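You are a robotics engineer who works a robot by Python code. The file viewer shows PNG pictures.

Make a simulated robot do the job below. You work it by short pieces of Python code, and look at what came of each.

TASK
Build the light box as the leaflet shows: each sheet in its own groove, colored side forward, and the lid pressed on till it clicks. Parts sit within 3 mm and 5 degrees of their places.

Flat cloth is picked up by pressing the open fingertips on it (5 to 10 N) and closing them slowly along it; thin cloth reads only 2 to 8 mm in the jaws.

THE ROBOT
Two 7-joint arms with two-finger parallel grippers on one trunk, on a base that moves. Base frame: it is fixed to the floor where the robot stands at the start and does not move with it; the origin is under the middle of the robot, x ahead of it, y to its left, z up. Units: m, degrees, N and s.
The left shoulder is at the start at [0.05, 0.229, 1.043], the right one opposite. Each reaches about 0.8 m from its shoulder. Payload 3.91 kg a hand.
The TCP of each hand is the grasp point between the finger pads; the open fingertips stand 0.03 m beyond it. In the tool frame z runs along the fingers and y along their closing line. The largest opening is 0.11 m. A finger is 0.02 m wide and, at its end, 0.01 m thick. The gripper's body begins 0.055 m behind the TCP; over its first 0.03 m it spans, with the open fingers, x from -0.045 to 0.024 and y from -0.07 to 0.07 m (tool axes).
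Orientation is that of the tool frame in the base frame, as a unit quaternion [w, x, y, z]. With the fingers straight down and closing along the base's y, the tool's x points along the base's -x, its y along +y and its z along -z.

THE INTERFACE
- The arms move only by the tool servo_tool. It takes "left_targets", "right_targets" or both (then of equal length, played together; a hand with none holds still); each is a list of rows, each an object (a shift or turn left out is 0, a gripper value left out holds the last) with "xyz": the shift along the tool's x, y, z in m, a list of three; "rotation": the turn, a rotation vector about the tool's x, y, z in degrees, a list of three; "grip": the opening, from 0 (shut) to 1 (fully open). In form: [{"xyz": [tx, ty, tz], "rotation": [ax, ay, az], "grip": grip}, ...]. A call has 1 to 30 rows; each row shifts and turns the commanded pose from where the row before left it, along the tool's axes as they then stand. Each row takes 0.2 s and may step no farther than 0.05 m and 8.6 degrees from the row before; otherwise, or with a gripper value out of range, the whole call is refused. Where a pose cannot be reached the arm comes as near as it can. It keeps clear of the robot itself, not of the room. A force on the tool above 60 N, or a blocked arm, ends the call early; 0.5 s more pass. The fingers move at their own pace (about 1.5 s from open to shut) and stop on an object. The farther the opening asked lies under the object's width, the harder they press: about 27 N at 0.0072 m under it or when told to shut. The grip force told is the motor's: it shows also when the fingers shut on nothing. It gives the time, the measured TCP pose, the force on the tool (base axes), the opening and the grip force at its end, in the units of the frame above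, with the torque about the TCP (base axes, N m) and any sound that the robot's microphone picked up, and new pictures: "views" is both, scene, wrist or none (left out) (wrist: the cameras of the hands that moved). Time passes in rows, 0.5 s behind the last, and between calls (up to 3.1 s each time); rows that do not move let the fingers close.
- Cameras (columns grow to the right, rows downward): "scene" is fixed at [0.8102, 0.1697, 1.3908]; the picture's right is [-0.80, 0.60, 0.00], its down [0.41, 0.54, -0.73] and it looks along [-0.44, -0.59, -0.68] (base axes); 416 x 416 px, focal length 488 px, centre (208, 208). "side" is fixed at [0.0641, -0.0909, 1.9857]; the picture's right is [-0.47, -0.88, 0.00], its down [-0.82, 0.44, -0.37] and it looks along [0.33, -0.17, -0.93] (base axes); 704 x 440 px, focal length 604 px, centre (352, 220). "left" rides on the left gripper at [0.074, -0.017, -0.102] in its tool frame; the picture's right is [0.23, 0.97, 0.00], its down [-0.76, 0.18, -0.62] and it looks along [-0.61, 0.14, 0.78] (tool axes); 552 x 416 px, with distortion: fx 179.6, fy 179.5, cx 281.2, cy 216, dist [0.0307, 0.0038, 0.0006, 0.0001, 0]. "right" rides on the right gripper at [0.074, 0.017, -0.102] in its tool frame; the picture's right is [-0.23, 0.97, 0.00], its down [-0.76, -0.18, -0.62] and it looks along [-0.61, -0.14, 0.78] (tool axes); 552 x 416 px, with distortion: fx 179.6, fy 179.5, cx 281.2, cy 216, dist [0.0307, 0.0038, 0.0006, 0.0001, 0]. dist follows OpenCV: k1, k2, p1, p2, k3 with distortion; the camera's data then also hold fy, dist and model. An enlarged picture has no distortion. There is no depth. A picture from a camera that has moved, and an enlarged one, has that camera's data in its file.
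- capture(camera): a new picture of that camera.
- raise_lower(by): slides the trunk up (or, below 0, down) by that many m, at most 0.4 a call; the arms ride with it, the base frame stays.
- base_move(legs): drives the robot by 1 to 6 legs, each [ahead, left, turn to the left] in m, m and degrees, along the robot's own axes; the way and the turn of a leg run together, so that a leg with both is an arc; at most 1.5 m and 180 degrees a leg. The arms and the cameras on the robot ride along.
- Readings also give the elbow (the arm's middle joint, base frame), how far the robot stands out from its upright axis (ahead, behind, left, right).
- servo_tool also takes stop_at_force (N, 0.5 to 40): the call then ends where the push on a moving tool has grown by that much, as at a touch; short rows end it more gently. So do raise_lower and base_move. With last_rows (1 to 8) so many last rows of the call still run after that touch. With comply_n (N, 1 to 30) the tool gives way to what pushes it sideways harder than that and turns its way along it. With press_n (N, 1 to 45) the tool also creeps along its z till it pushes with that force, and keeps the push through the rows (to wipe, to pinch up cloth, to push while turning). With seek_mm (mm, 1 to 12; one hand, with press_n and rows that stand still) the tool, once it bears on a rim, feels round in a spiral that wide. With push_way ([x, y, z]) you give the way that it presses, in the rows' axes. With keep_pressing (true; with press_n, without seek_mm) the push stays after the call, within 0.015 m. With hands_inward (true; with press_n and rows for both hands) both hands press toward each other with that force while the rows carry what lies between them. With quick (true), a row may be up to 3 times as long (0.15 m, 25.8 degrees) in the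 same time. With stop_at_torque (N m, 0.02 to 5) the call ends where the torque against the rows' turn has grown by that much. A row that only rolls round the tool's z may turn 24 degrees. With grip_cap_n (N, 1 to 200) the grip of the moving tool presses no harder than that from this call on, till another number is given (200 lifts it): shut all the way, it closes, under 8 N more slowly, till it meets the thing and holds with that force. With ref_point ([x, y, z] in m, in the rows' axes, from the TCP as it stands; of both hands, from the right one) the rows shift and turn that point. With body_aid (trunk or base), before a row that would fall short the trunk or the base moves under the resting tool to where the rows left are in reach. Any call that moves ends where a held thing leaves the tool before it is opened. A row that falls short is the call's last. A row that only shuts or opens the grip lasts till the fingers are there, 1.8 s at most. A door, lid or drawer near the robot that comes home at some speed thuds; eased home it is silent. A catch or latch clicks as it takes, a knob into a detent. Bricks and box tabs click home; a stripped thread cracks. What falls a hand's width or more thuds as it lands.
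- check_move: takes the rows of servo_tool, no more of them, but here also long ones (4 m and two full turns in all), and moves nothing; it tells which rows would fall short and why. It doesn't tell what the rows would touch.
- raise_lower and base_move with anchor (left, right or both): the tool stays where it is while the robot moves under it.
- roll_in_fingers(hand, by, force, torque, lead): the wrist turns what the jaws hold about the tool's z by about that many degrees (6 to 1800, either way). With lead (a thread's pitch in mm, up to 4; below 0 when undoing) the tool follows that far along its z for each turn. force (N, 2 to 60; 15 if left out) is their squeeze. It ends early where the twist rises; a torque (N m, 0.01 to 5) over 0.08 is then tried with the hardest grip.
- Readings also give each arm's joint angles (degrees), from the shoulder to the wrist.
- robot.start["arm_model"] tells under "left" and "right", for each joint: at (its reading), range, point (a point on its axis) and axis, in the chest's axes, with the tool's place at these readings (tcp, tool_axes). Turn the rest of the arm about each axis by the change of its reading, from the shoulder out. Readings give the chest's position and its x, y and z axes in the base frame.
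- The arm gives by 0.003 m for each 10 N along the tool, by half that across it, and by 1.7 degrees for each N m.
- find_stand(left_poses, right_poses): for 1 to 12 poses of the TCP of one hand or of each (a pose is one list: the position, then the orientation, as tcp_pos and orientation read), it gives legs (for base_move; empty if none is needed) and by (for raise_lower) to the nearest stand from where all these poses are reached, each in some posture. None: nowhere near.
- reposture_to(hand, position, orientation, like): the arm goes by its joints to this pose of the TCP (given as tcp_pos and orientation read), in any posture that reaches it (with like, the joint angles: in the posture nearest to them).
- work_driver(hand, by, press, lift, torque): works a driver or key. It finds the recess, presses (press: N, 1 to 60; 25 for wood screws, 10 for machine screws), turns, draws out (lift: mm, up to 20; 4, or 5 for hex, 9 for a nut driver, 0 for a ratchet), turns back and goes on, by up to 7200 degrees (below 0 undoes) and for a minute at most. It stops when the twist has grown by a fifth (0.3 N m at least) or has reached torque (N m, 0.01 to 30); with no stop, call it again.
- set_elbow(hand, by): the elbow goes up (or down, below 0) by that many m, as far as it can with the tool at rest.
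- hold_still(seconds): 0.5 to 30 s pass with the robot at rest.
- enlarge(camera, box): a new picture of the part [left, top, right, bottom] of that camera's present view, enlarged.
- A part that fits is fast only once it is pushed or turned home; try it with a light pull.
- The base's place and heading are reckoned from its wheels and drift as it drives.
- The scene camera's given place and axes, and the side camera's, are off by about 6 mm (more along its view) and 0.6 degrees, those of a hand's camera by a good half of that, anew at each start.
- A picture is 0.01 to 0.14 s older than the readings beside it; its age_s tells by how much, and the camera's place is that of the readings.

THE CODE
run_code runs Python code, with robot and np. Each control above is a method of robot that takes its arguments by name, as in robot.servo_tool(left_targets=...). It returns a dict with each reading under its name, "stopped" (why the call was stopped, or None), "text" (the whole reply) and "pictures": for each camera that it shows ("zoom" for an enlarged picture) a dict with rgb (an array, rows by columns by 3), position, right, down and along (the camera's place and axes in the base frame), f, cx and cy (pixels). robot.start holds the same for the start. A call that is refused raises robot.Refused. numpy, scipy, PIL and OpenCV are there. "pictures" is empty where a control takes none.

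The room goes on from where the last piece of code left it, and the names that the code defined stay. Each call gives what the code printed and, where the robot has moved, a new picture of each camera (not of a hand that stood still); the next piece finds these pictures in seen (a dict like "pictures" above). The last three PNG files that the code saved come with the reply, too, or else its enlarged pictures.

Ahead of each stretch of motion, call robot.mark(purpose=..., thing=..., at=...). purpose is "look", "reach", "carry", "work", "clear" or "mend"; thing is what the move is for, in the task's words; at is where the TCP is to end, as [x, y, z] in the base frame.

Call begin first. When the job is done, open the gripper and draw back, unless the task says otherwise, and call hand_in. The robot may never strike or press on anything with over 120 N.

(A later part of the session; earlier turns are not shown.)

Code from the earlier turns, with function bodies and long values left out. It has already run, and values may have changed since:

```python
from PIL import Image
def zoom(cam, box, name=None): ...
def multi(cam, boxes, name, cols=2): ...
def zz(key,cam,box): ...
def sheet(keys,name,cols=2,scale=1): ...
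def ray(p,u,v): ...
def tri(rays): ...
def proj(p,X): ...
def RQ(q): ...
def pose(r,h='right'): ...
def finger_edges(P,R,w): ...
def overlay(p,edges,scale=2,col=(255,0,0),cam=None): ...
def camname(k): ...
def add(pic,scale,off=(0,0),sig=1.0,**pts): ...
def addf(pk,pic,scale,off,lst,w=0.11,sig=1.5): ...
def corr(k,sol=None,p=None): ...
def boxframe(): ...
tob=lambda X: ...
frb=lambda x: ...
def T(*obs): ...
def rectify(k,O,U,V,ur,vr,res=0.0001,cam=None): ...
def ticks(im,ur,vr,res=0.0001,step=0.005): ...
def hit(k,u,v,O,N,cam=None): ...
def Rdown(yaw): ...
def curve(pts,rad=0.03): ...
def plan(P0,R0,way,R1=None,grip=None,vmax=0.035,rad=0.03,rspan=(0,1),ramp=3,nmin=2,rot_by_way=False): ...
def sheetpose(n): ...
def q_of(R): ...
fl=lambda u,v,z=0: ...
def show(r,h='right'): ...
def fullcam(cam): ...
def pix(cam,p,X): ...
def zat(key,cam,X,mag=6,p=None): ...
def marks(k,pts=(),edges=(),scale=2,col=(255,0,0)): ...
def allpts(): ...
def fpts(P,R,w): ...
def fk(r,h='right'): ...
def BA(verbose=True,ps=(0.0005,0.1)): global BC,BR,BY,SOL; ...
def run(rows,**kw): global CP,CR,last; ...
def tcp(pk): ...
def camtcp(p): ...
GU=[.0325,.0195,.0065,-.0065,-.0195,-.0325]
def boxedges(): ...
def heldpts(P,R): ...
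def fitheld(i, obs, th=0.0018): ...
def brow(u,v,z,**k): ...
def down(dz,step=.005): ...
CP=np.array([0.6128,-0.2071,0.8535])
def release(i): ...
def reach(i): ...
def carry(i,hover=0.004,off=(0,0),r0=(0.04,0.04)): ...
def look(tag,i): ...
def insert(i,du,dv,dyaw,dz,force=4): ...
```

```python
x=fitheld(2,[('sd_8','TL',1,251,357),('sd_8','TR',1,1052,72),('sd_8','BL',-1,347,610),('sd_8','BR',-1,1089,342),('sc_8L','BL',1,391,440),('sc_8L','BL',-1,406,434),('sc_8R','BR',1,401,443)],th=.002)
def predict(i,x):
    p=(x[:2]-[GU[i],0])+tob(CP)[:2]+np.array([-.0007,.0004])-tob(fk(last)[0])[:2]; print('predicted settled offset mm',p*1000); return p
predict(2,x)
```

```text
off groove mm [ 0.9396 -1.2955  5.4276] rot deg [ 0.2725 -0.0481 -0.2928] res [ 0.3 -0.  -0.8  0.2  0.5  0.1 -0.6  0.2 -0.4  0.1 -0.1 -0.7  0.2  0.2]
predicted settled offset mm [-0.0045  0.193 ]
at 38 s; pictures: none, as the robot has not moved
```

```python
insert(2,-.0002,.0005,0.1,0.0943)
if not last['stopped']:
    Image.open('a.png').save('b.png'); release(2)
```

```text
t 42.5 stop None P [ 0.5869 -0.2054  0.8525] rot vs box [ 0.16  0.01 -0.16] F [-0.2, 0.0, 0.1] T [0.0, 0.01, 0.04] w 0.0008 26.9
  J [-56.0, 139.0, 36.8, 89.0, 118.6, -63.9, -34.9] elbow [0.39, -0.4015, 1.1667] chest [0.0062, -0.092, 1.0424] [0.0052, -0.0911, 19.7] {"right joints allow a turn about the tool's z of": [210.0, -140.0]}
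  meas-cmd mm [ 0.1175 -0.5402  0.1486] deg [ 0.1619 -0.0083 -0.1571]
tcp [ 6.4717 -1.0255 30.8486] fk [ 6.2744 -1.8423 30.1836] cmd [ 6.2998 -0.5001 30.7   ]
t 43.0 stop None P [ 0.5869 -0.2055  0.8524] rot vs box [ 0.16  0.01 -0.16] F [1.0, 0.2, 0.2] T [-0.02, -0.04, 0.01] w 0.0078 0.1
  J [-56.0, 139.0, 36.8, 89.0, 118.6, -63.9, -34.9] elbow [0.39, -0.4015, 1.1667] chest [0.0062, -0.0921, 1.0424] [0.0052, -0.0911, 19.7] {'left_mean force': [-0.03, -0.17, -0.08], 'right_mean force': [-0.11, 0.02, 0.01], "right joints allow a turn about the tool's z of": [210.0, -140.0]}
  meas-cmd mm [ 0.1175 -0.6402  0.0486] deg [ 0.1619 -0.0083 -0.1571]
[]
at 43 s; pictures: scene, right, side, b.png, a.png
```

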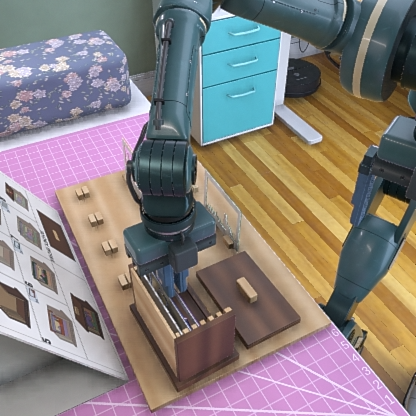

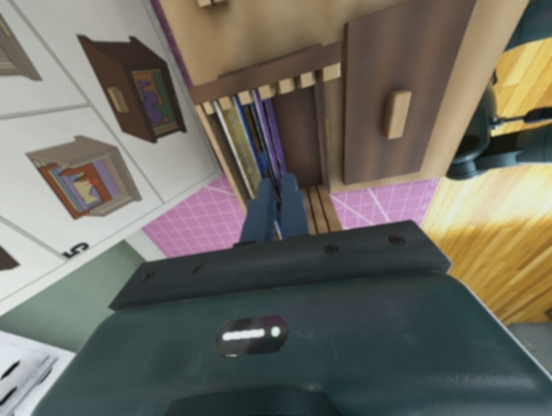

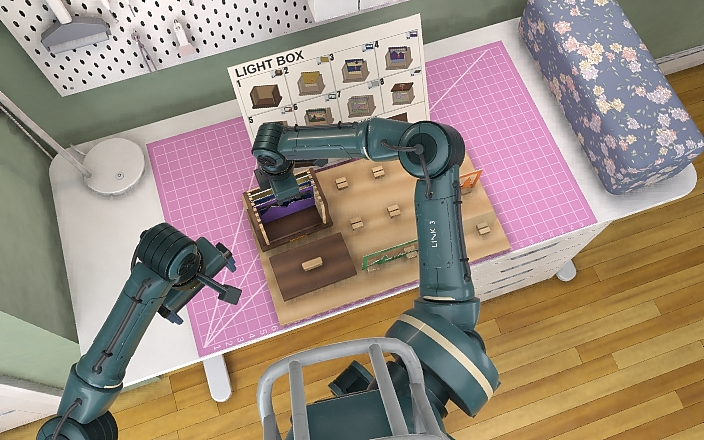

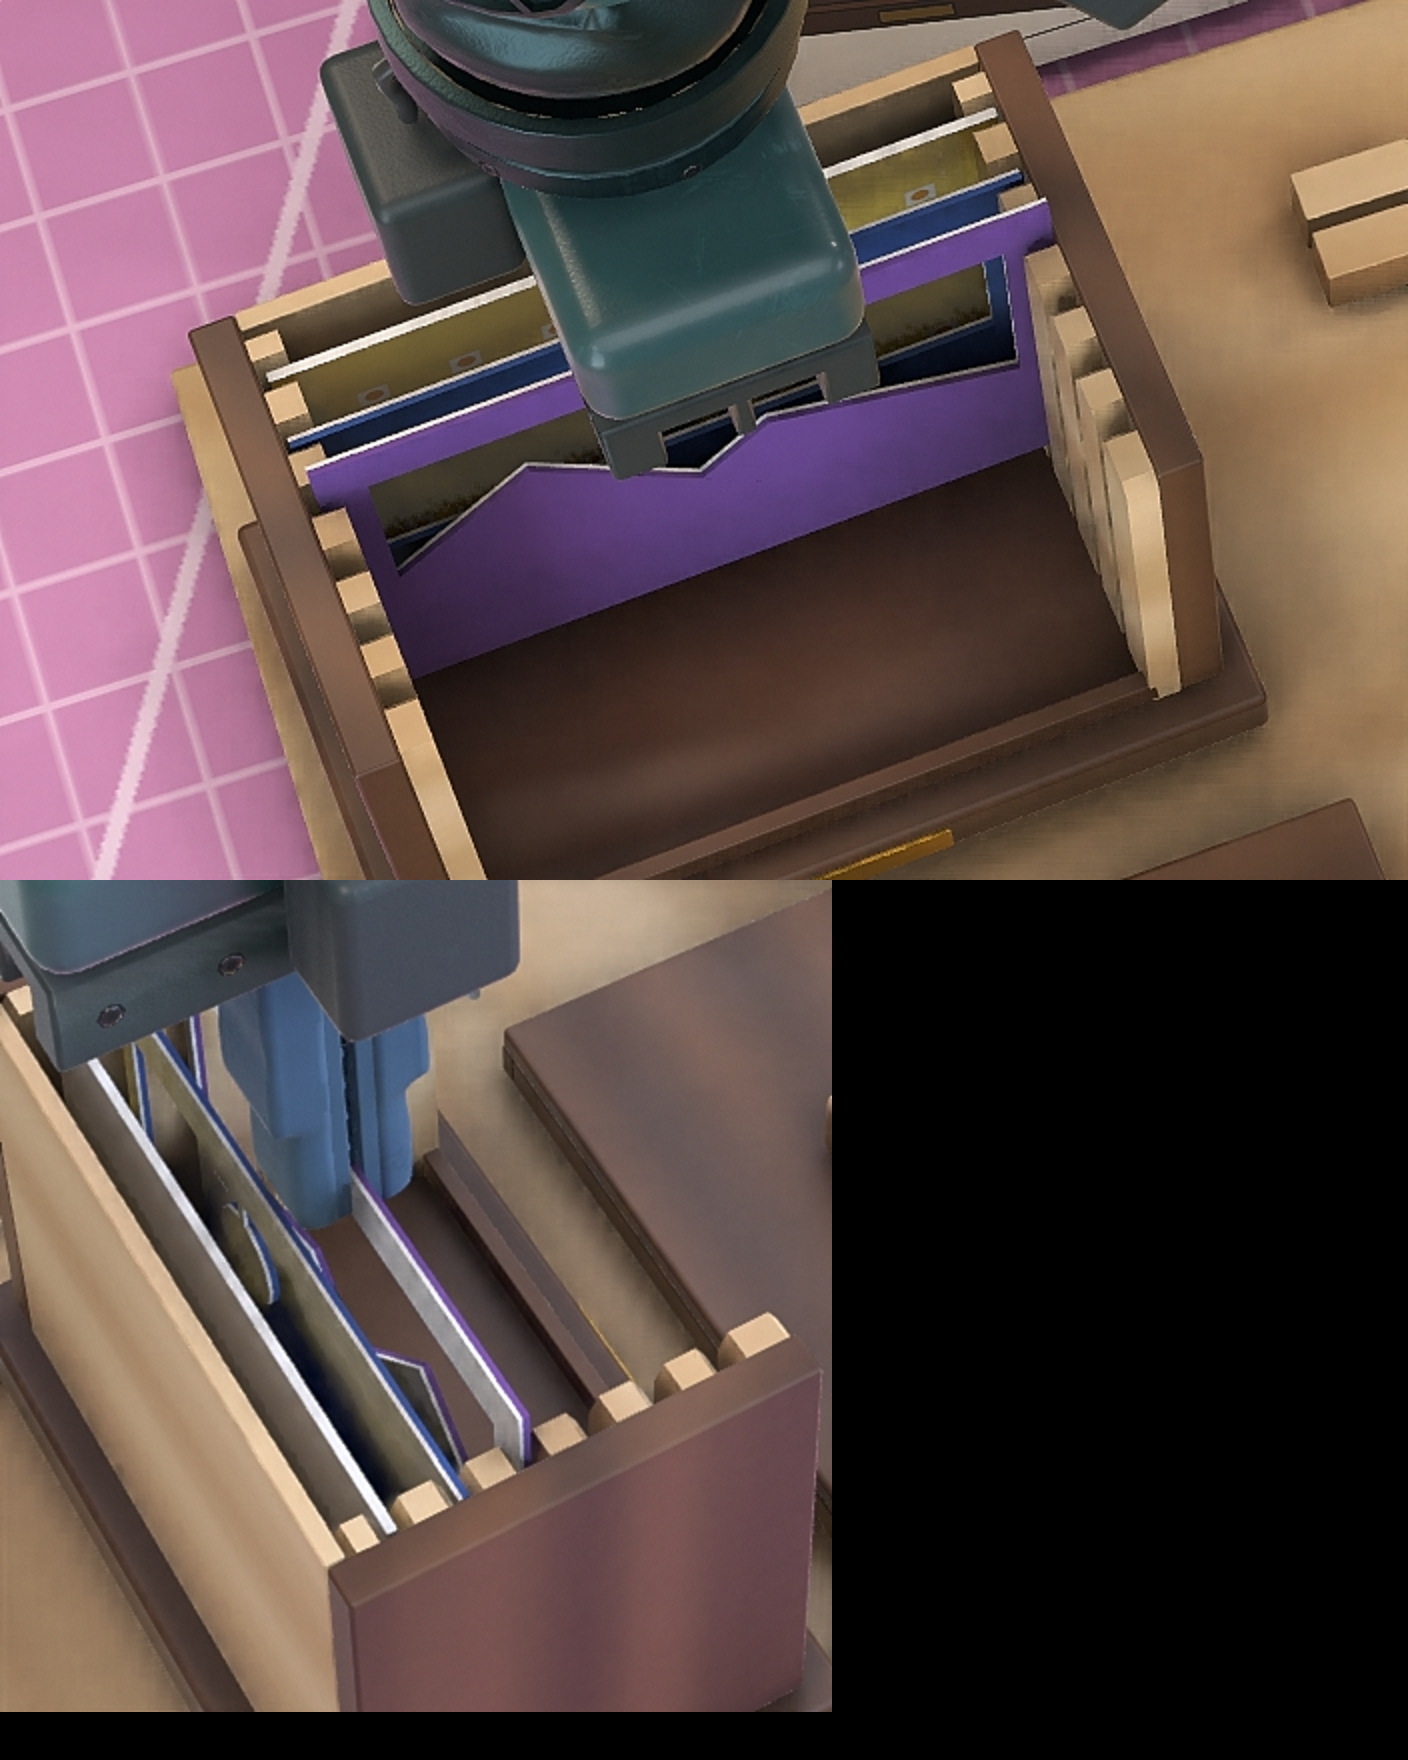

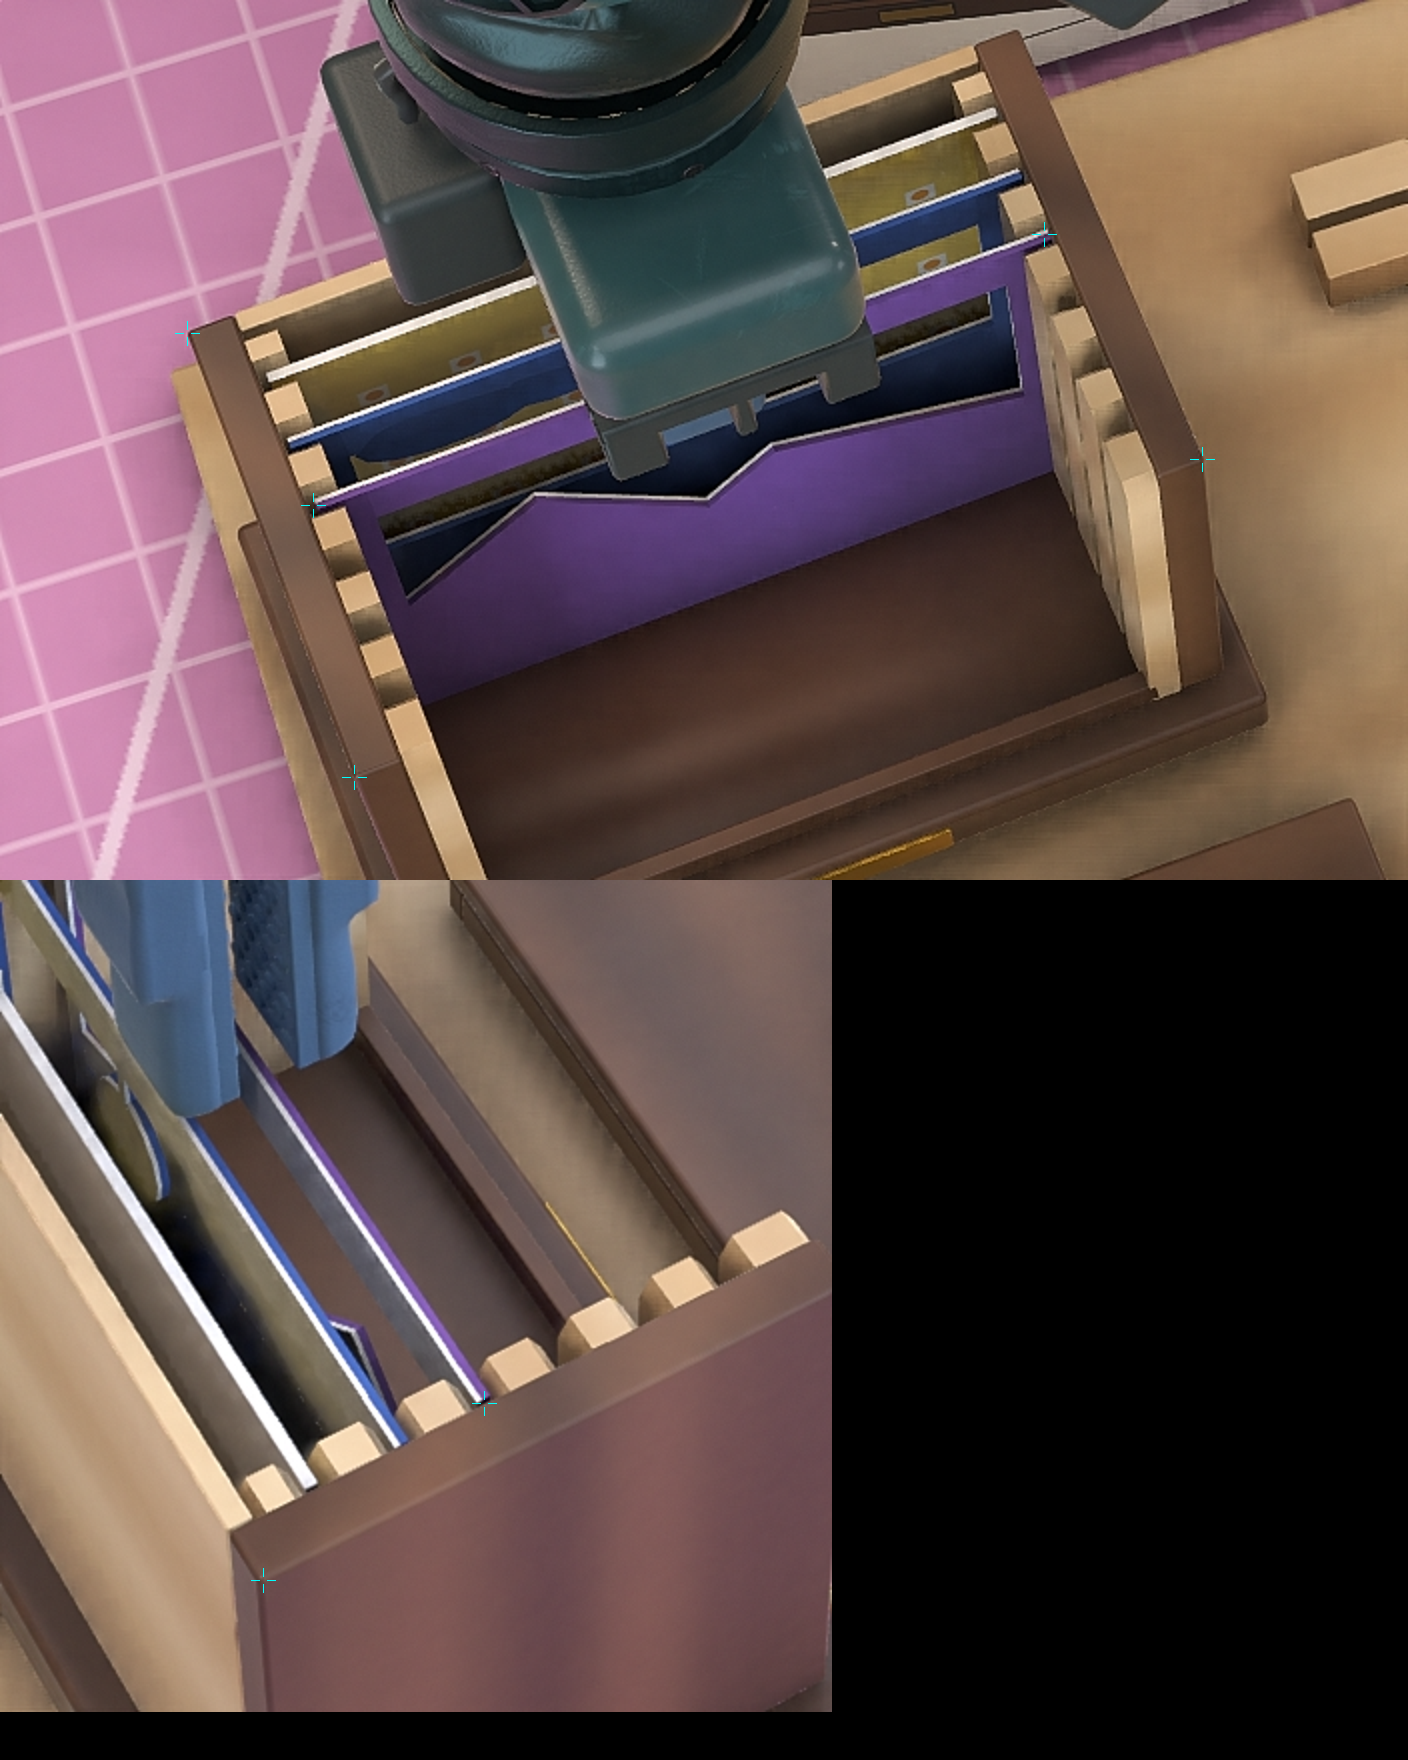

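```python
ZG=0.8265
reach(3)
```

```text
16 every row is in reach
t 46.6 stop None P [ 0.462  -0.5494  0.8268] rot vs box [ 0.01 -0.16 -3.4 ] F [-0.7, 0.0, 0.0] T [-0.03, 0.0, -0.01] w 0.0268 0.1
  J [-43.7, 67.1, 55.7, 100.7, 75.4, -101.9, -69.5] elbow [0.1655, -0.5875, 0.9587] chest [0.007, -0.0925, 1.0426] [0.0052, -0.0911, 19.7] {"right joints allow a turn about the tool's z of": [240.0, -100.0]}
  meas-cmd mm [ 0.3125 -1.7267  0.3   ] deg [-0.013  -0.1615 -0.0284]
err [ 0.6972 -1.558   0.2762]
t 47.3 stop None P [ 0.462  -0.5494  0.8267] rot vs box [ 0.01 -0.16 -3.4 ] F [0.2, -0.2, -0.2] T [0.02, -0.02, -0.01] w 0.001 27.1
  J [-43.7, 67.1, 55.7, 100.7, 75.4, -101.9, -69.5] elbow [0.1655, -0.5875, 0.9587] chest [0.007, -0.0925, 1.0426] [0.0052, -0.0911, 19.7] {'left_mean force': [-0.24, 0.04, 0.04], 'right_mean force': [0.17, 0.08, -0.06], "right joints allow a turn about the tool's z of": [240.0, -100.0]}
  meas-cmd mm [ 0.3125 -1.7267  0.2   ] deg [-0.013  -0.1615 -0.0284]
fk-cmd [ 1.0819 -1.3893  0.2524]
at 47 s; pictures: scene, right, side, a.png
```

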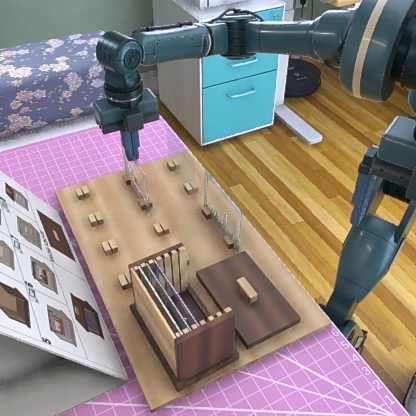

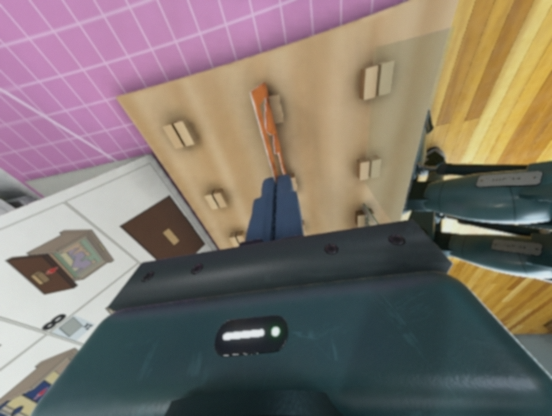

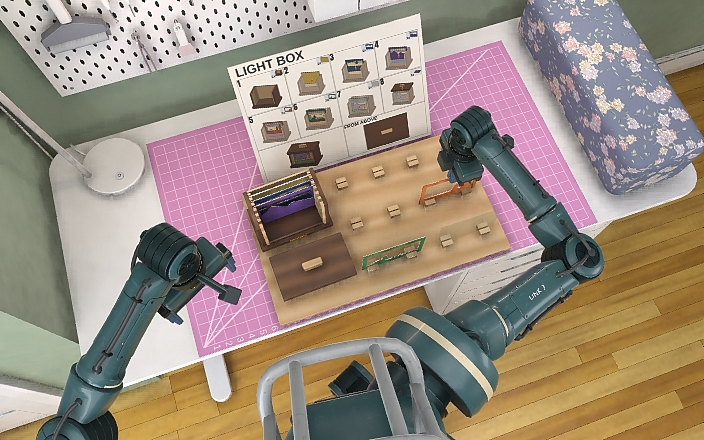

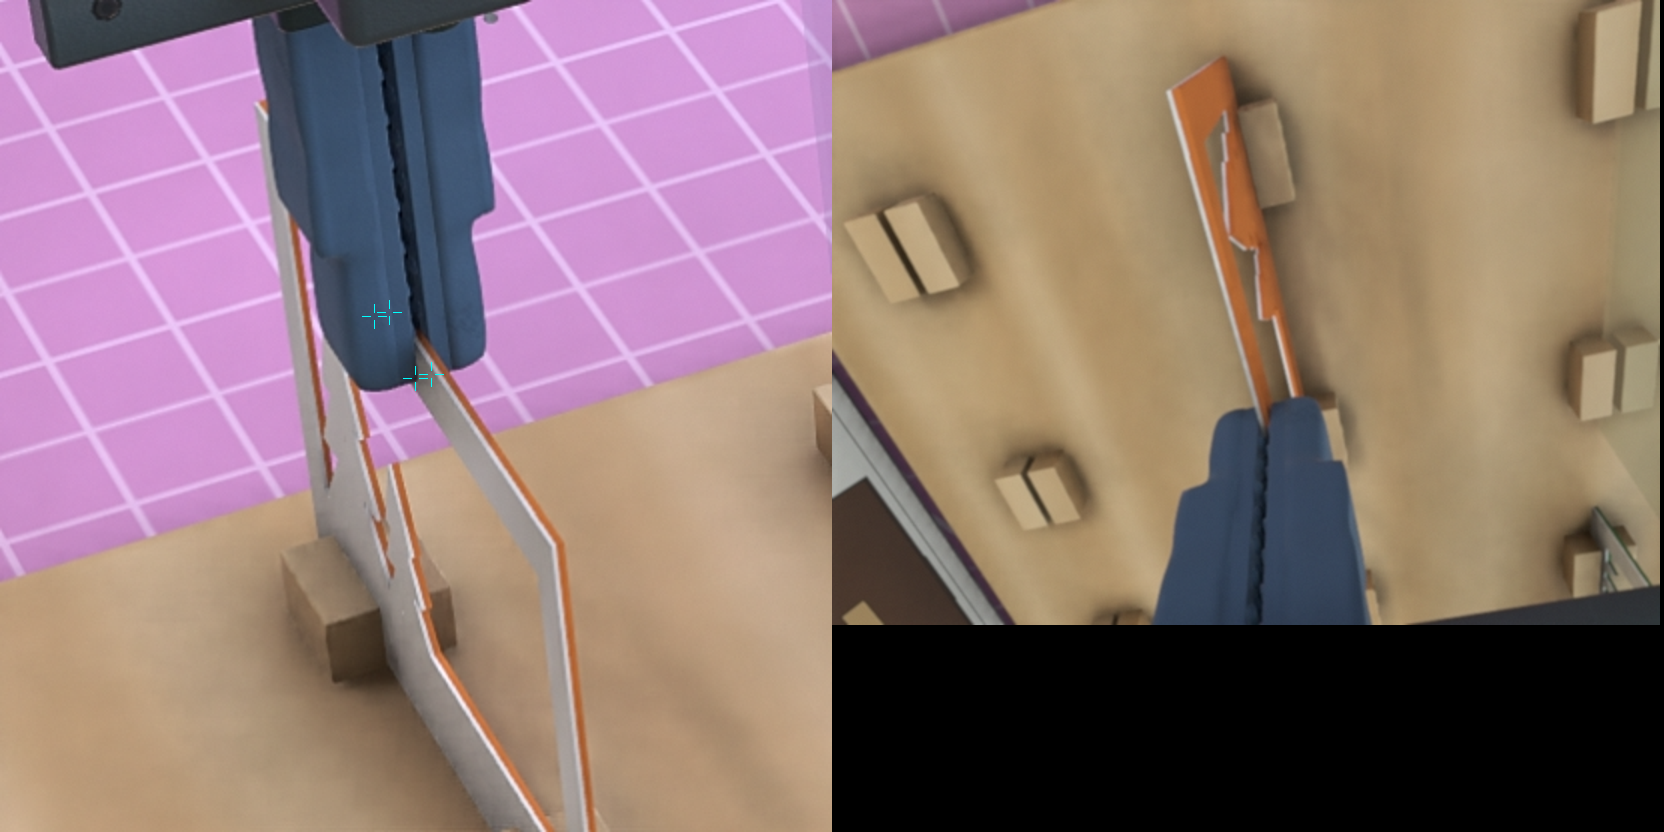

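```python
carry(3,hover=0.0055,off=(-.0003,-.001),r0=(0.11,0.12)); look('8',3)
```

```text
20 every row is in reach
t 51.6 stop None P [ 0.5749 -0.2043  0.9482] rot vs box [-0.09  0.08  0.  ] F [0.6, -1.3, -0.1] T [0.01, -0.04, -0.04] w 0.001 27.1
  J [-55.0, 132.2, 55.9, 89.4, 112.9, -84.1, -31.0] elbow [0.3834, -0.4331, 1.1586] chest [0.0066, -0.0918, 1.0431] [0.0052, -0.0911, 19.7] {"right joints allow a turn about the tool's z of": [210.0, -140.0]}
  meas-cmd mm [ 1.2001 -0.2765  0.0486] deg [-0.0767  0.0851  0.1048]
tcp [ -5.578   -1.1528 126.5486] fk [ -5.7509  -0.8413 125.3982] cam [ -3.8983  -0.1153 125.8718] cmd [ -6.8  -1.  126.5]
at 52 s; pictures: scene, right, side, a.png, b.png, c.png
```

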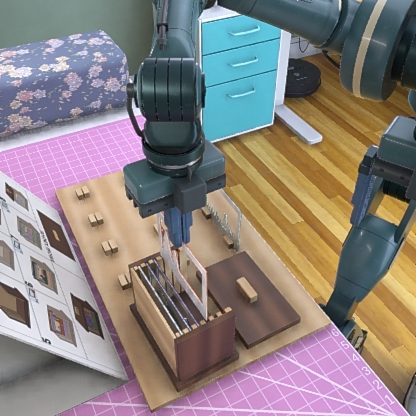

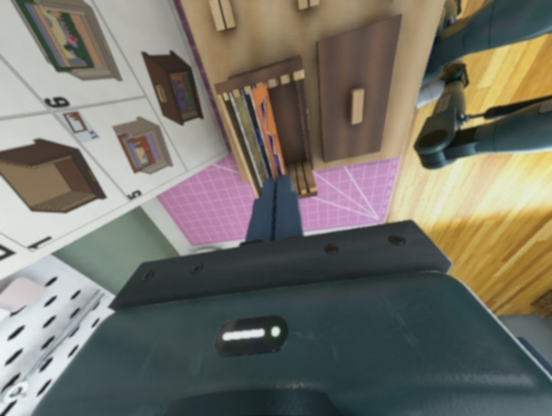

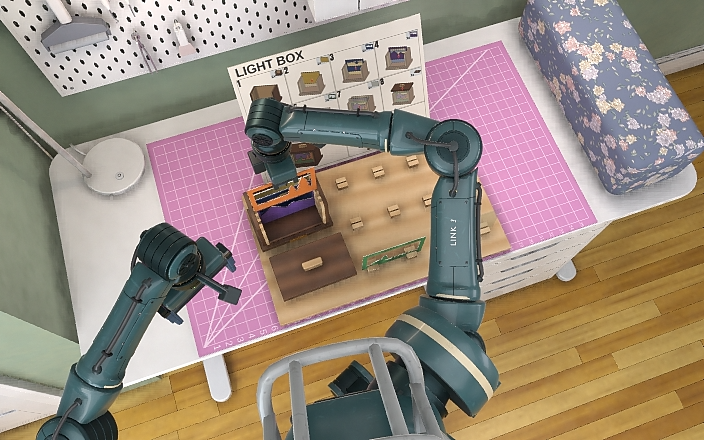

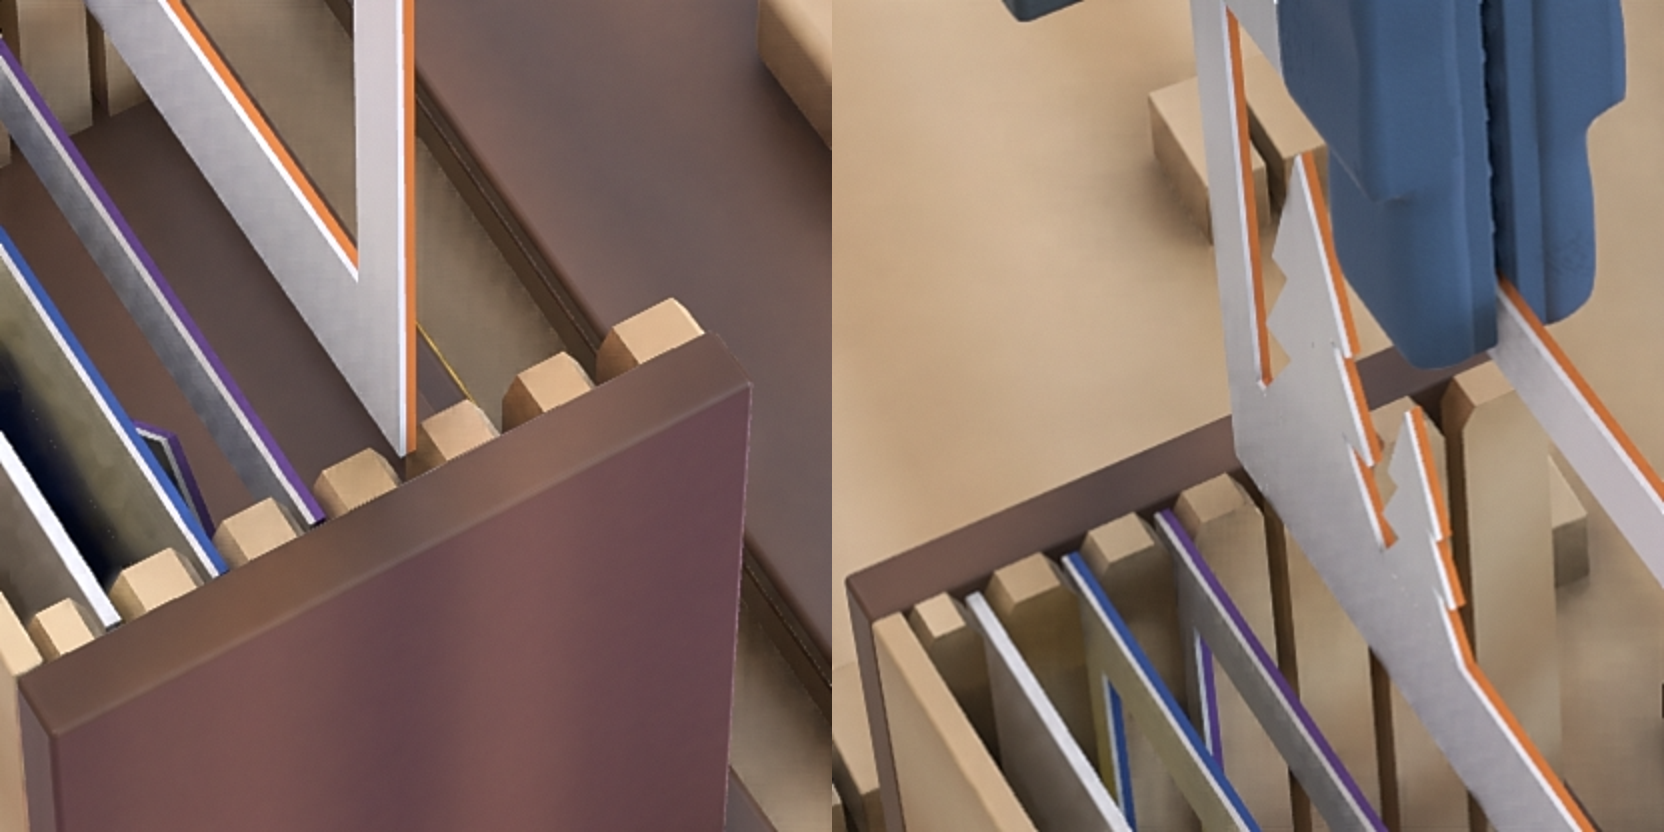

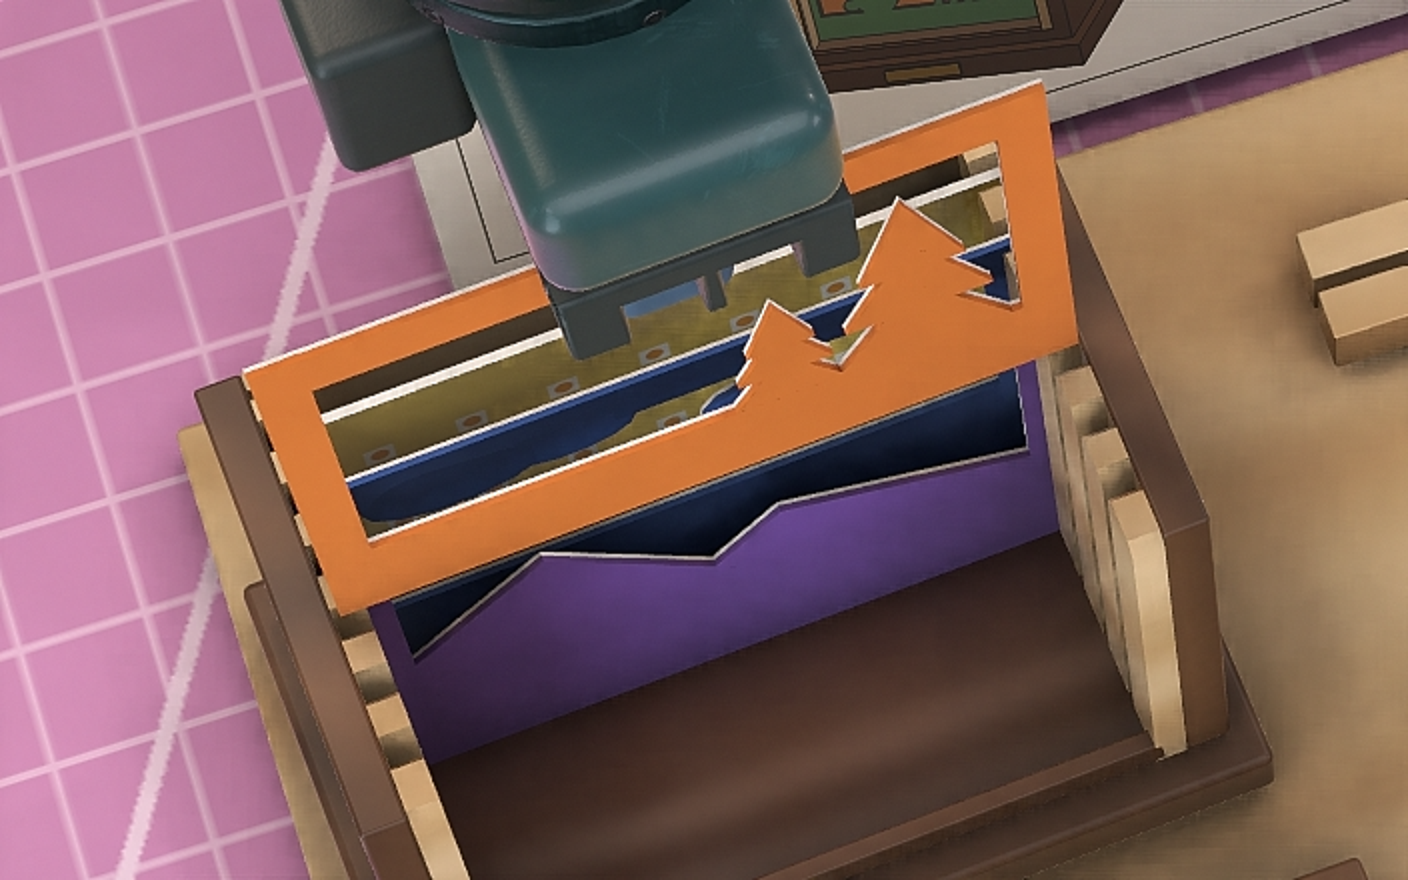

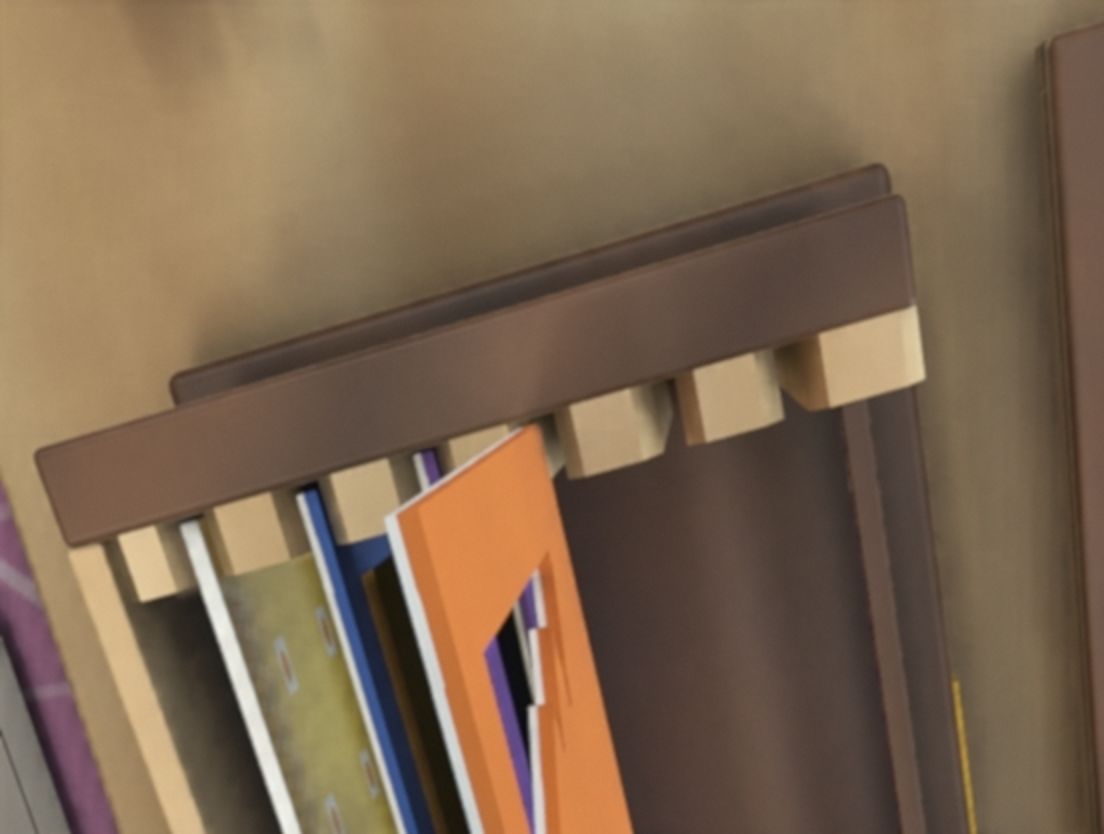

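```python
def finish(i,x):
    now=x[:2]-[GU[i],0]; p=predict(i,x); d=-(0.55*now+0.45*p); print('trim mm',d*1000)
    assert np.abs(d).max()<0.0022 and np.abs(x[3:]).max()<np.radians(0.7)
    insert(i,d[0],d[1],-0.4*np.degrees(x[5]),tob(CP)[2]-0.0305)
    if not last['stopped']: release(i)
x=fitheld(3,[('sd_8','TL',1,242,370),('sd_8','TR',1,1041,79),('sd_8','BL',-1,339,617),('sd_8','BR',-1,1080,344),('sc_8L','BL',1,401,457),('sc_8L','BL',-1,416,451),('sc_8R','BR',1,404,453)],th=.002)
finish(3,x)
```

```text
off groove mm [ 0.9394 -0.4146  3.246 ] rot deg [-0.138   0.0282 -0.1221] res [ 0.2  0.  -1.3  0.4  1.2 -0.3 -0.7 -0.2 -0.4 -0.2 -0.3 -0.9  0.8  0.9]
predicted settled offset mm [-0.8096 -0.1733]
trim mm [-0.1523  0.306 ]
t 56.4 stop None P [ 0.5734 -0.204   0.8511] rot vs box [-0.01  0.16  0.  ] F [-2.0, 0.7, 0.5] T [0.04, 0.05, 0.02] w 0.001 27.0
  J [-60.0, 134.2, 45.4, 92.1, 111.3, -68.8, -30.3] elbow [0.3929, -0.4233, 1.1461] chest [0.0063, -0.0917, 1.043] [0.0051, -0.0911, 19.7] {"right joints allow a turn about the tool's z of": [210.0, -140.0]}
  meas-cmd mm [-0.1794 -0.2963 -1.0514] deg [0.0083 0.1619 0.056 ]
tcp [-7.1007 -1.0071 29.4486] fk [-6.4123 -1.7026 29.5439] cmd [-6.9524 -0.694  30.5   ]
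t 57.0 stop None P [ 0.5752 -0.2051  0.852 ] rot vs box [0.07 0.25 0.  ] F [-0.2, 0.4, -0.1] T [0.01, 0.04, 0.02] w 0.0081 0.0
  J [-60.1, 134.3, 45.5, 91.9, 111.4, -68.8, -30.4] elbow [0.3936, -0.4185, 1.1444] chest [0.0065, -0.0918, 1.043] [0.0052, -0.0911, 19.7] {'left_mean force': [-0.23, -0.06, -0.4], 'right_mean force': [-0.97, 0.6, 0.12], "right joints allow a turn about the tool's z of": [210.0, -140.0]}
  meas-cmd mm [ 1.6206 -1.3963 -0.1514] deg [0.0934 0.2387 0.056 ]
[]
at 57 s; pictures: scene, right, side, a.png
```

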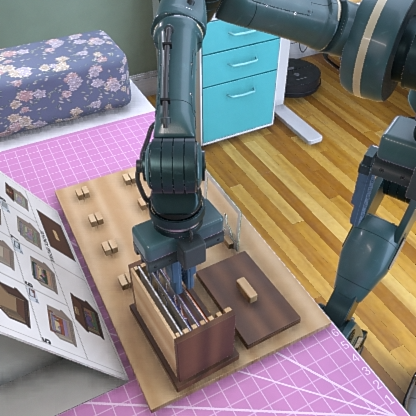

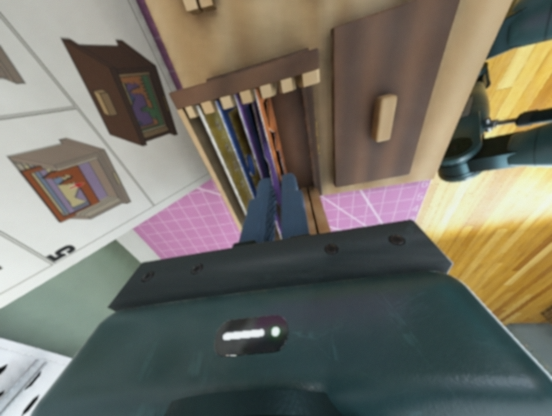

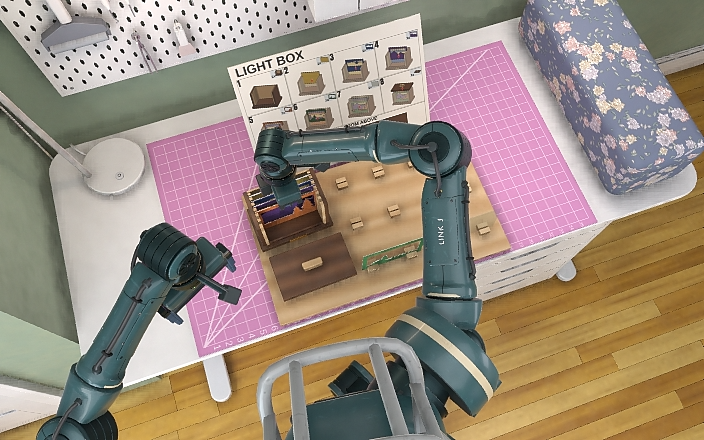

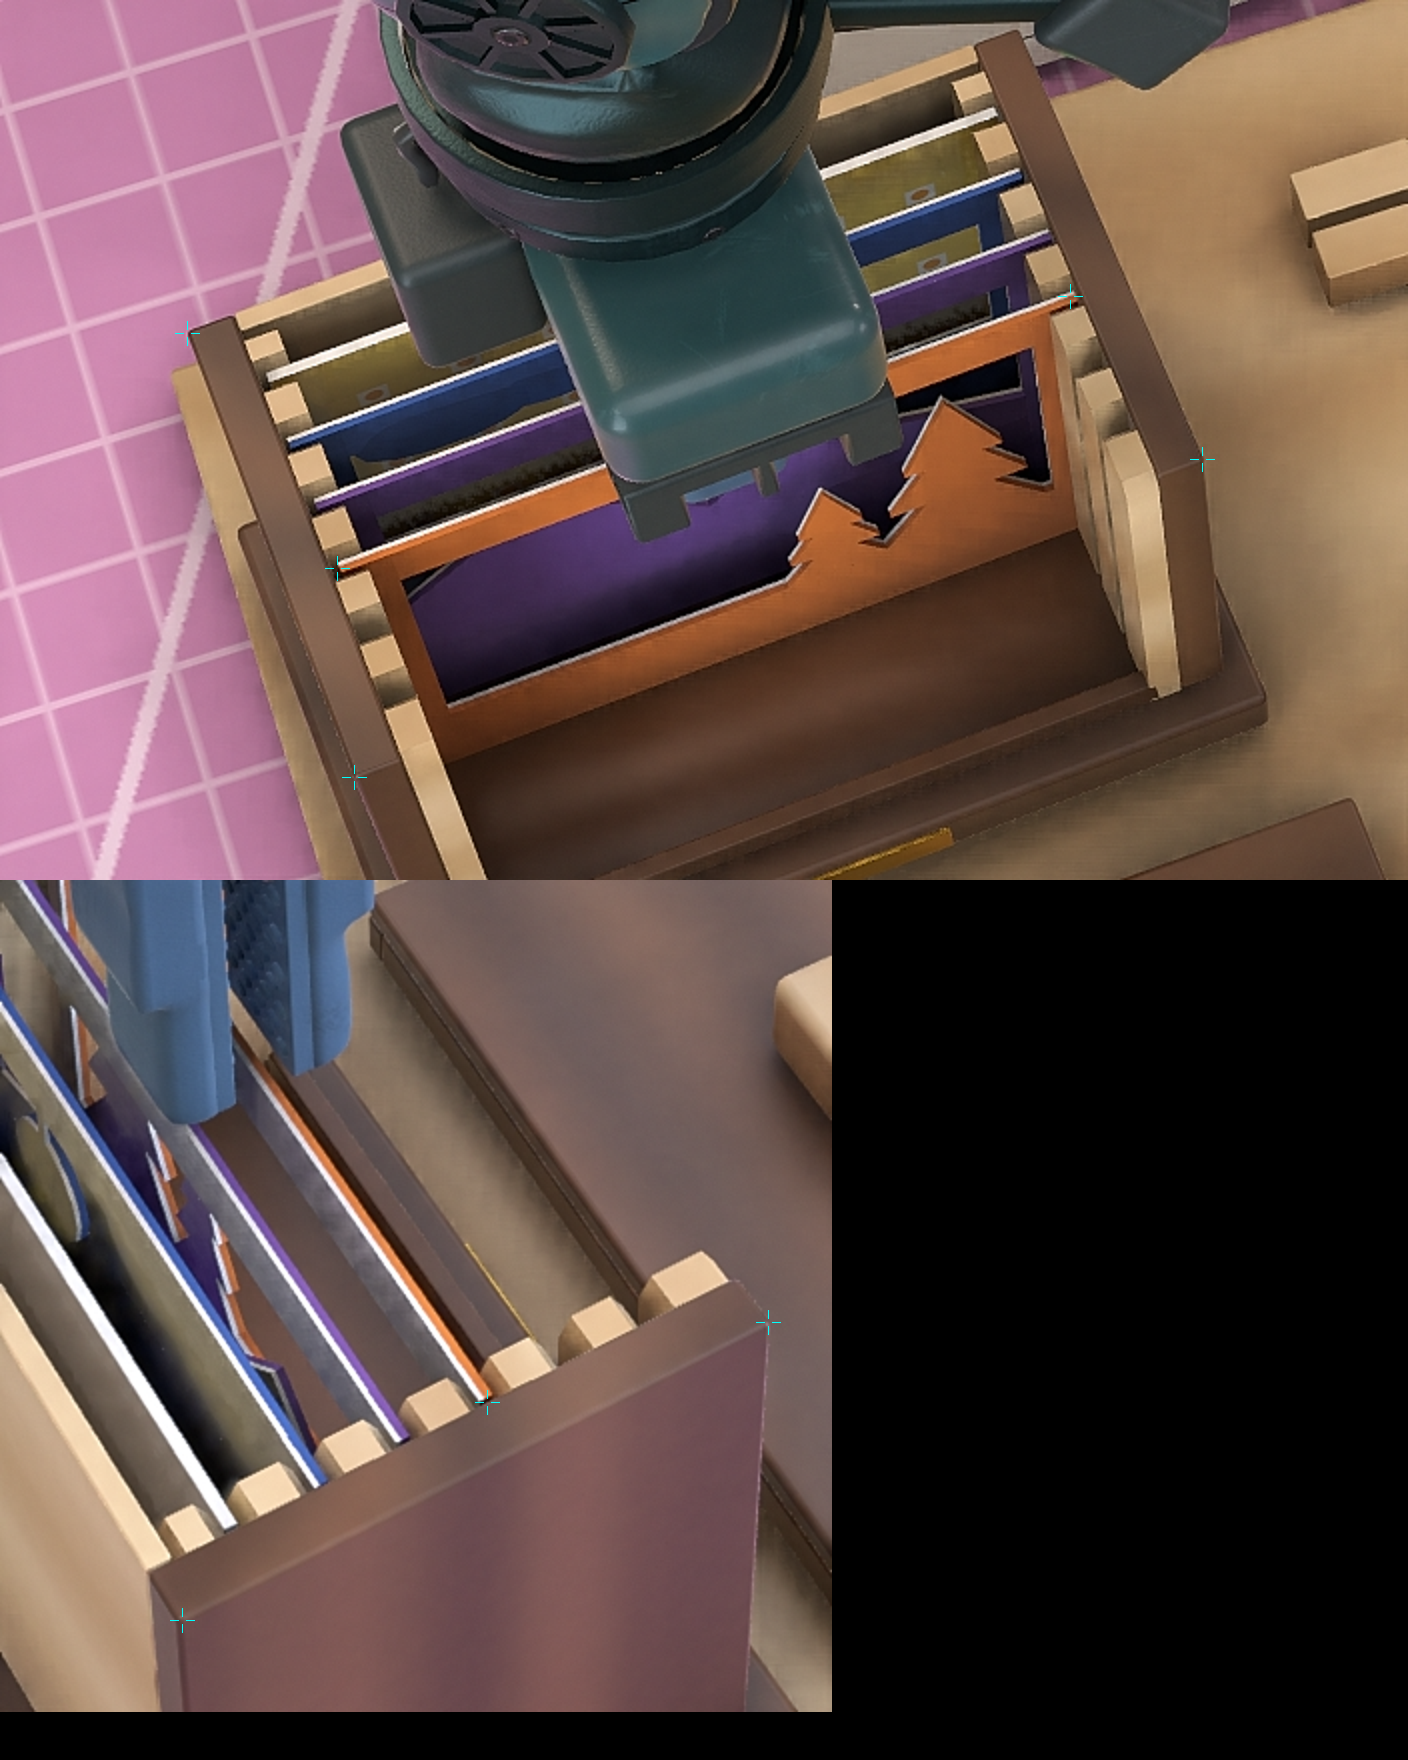

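```python
ZG=0.826
reach(4)
```

```text
13 every row is in reach
t 59.9 stop None P [ 0.3851 -0.3609  0.8248] rot vs box [ 0.15  0.17 -3.08] F [0.2, -0.3, 0.4] T [-0.02, 0.01, 0.01] w 0.0267 0.0
  J [-34.4, 69.6, 36.7, 136.1, 78.9, -102.4, -28.3] elbow [0.1919, -0.5856, 0.9524] chest [0.0063, -0.0923, 1.0441] [0.0052, -0.0911, 19.7] {"right joints allow a turn about the tool's z of": [200.0, -140.0]}
  meas-cmd mm [-0.2507 -2.8043 -1.2   ] deg [0.1745 0.1485 0.2947]
err [-0.5946 -2.3522 -0.9274]
t 60.7 stop None P [ 0.385  -0.3609  0.8247] rot vs box [-0.15 -0.17 -3.08] F [-0.3, 0.4, 0.1] T [0.02, 0.03, 0.03] w 0.0008 27.2
  J [-34.5, 69.6, 36.7, 136.4, 78.4, -102.3, -28.1] elbow [0.1897, -0.5828, 0.9564] chest [0.0063, -0.0923, 1.0441] [0.0052, -0.0911, 19.7] {'left_mean force': [0.1, -0.08, 0.04], 'right_mean force': [-0.11, 0.05, -0.02], "right joints allow a turn about the tool's z of": [200.0, -140.0]}
  meas-cmd mm [-0.3507 -2.8043 -1.3   ] deg [-0.1745 -0.1485  0.2947]
fk-cmd [-0.7272 -1.7547 -0.7067]
at 61 s; pictures: scene, right, side, a.png
```

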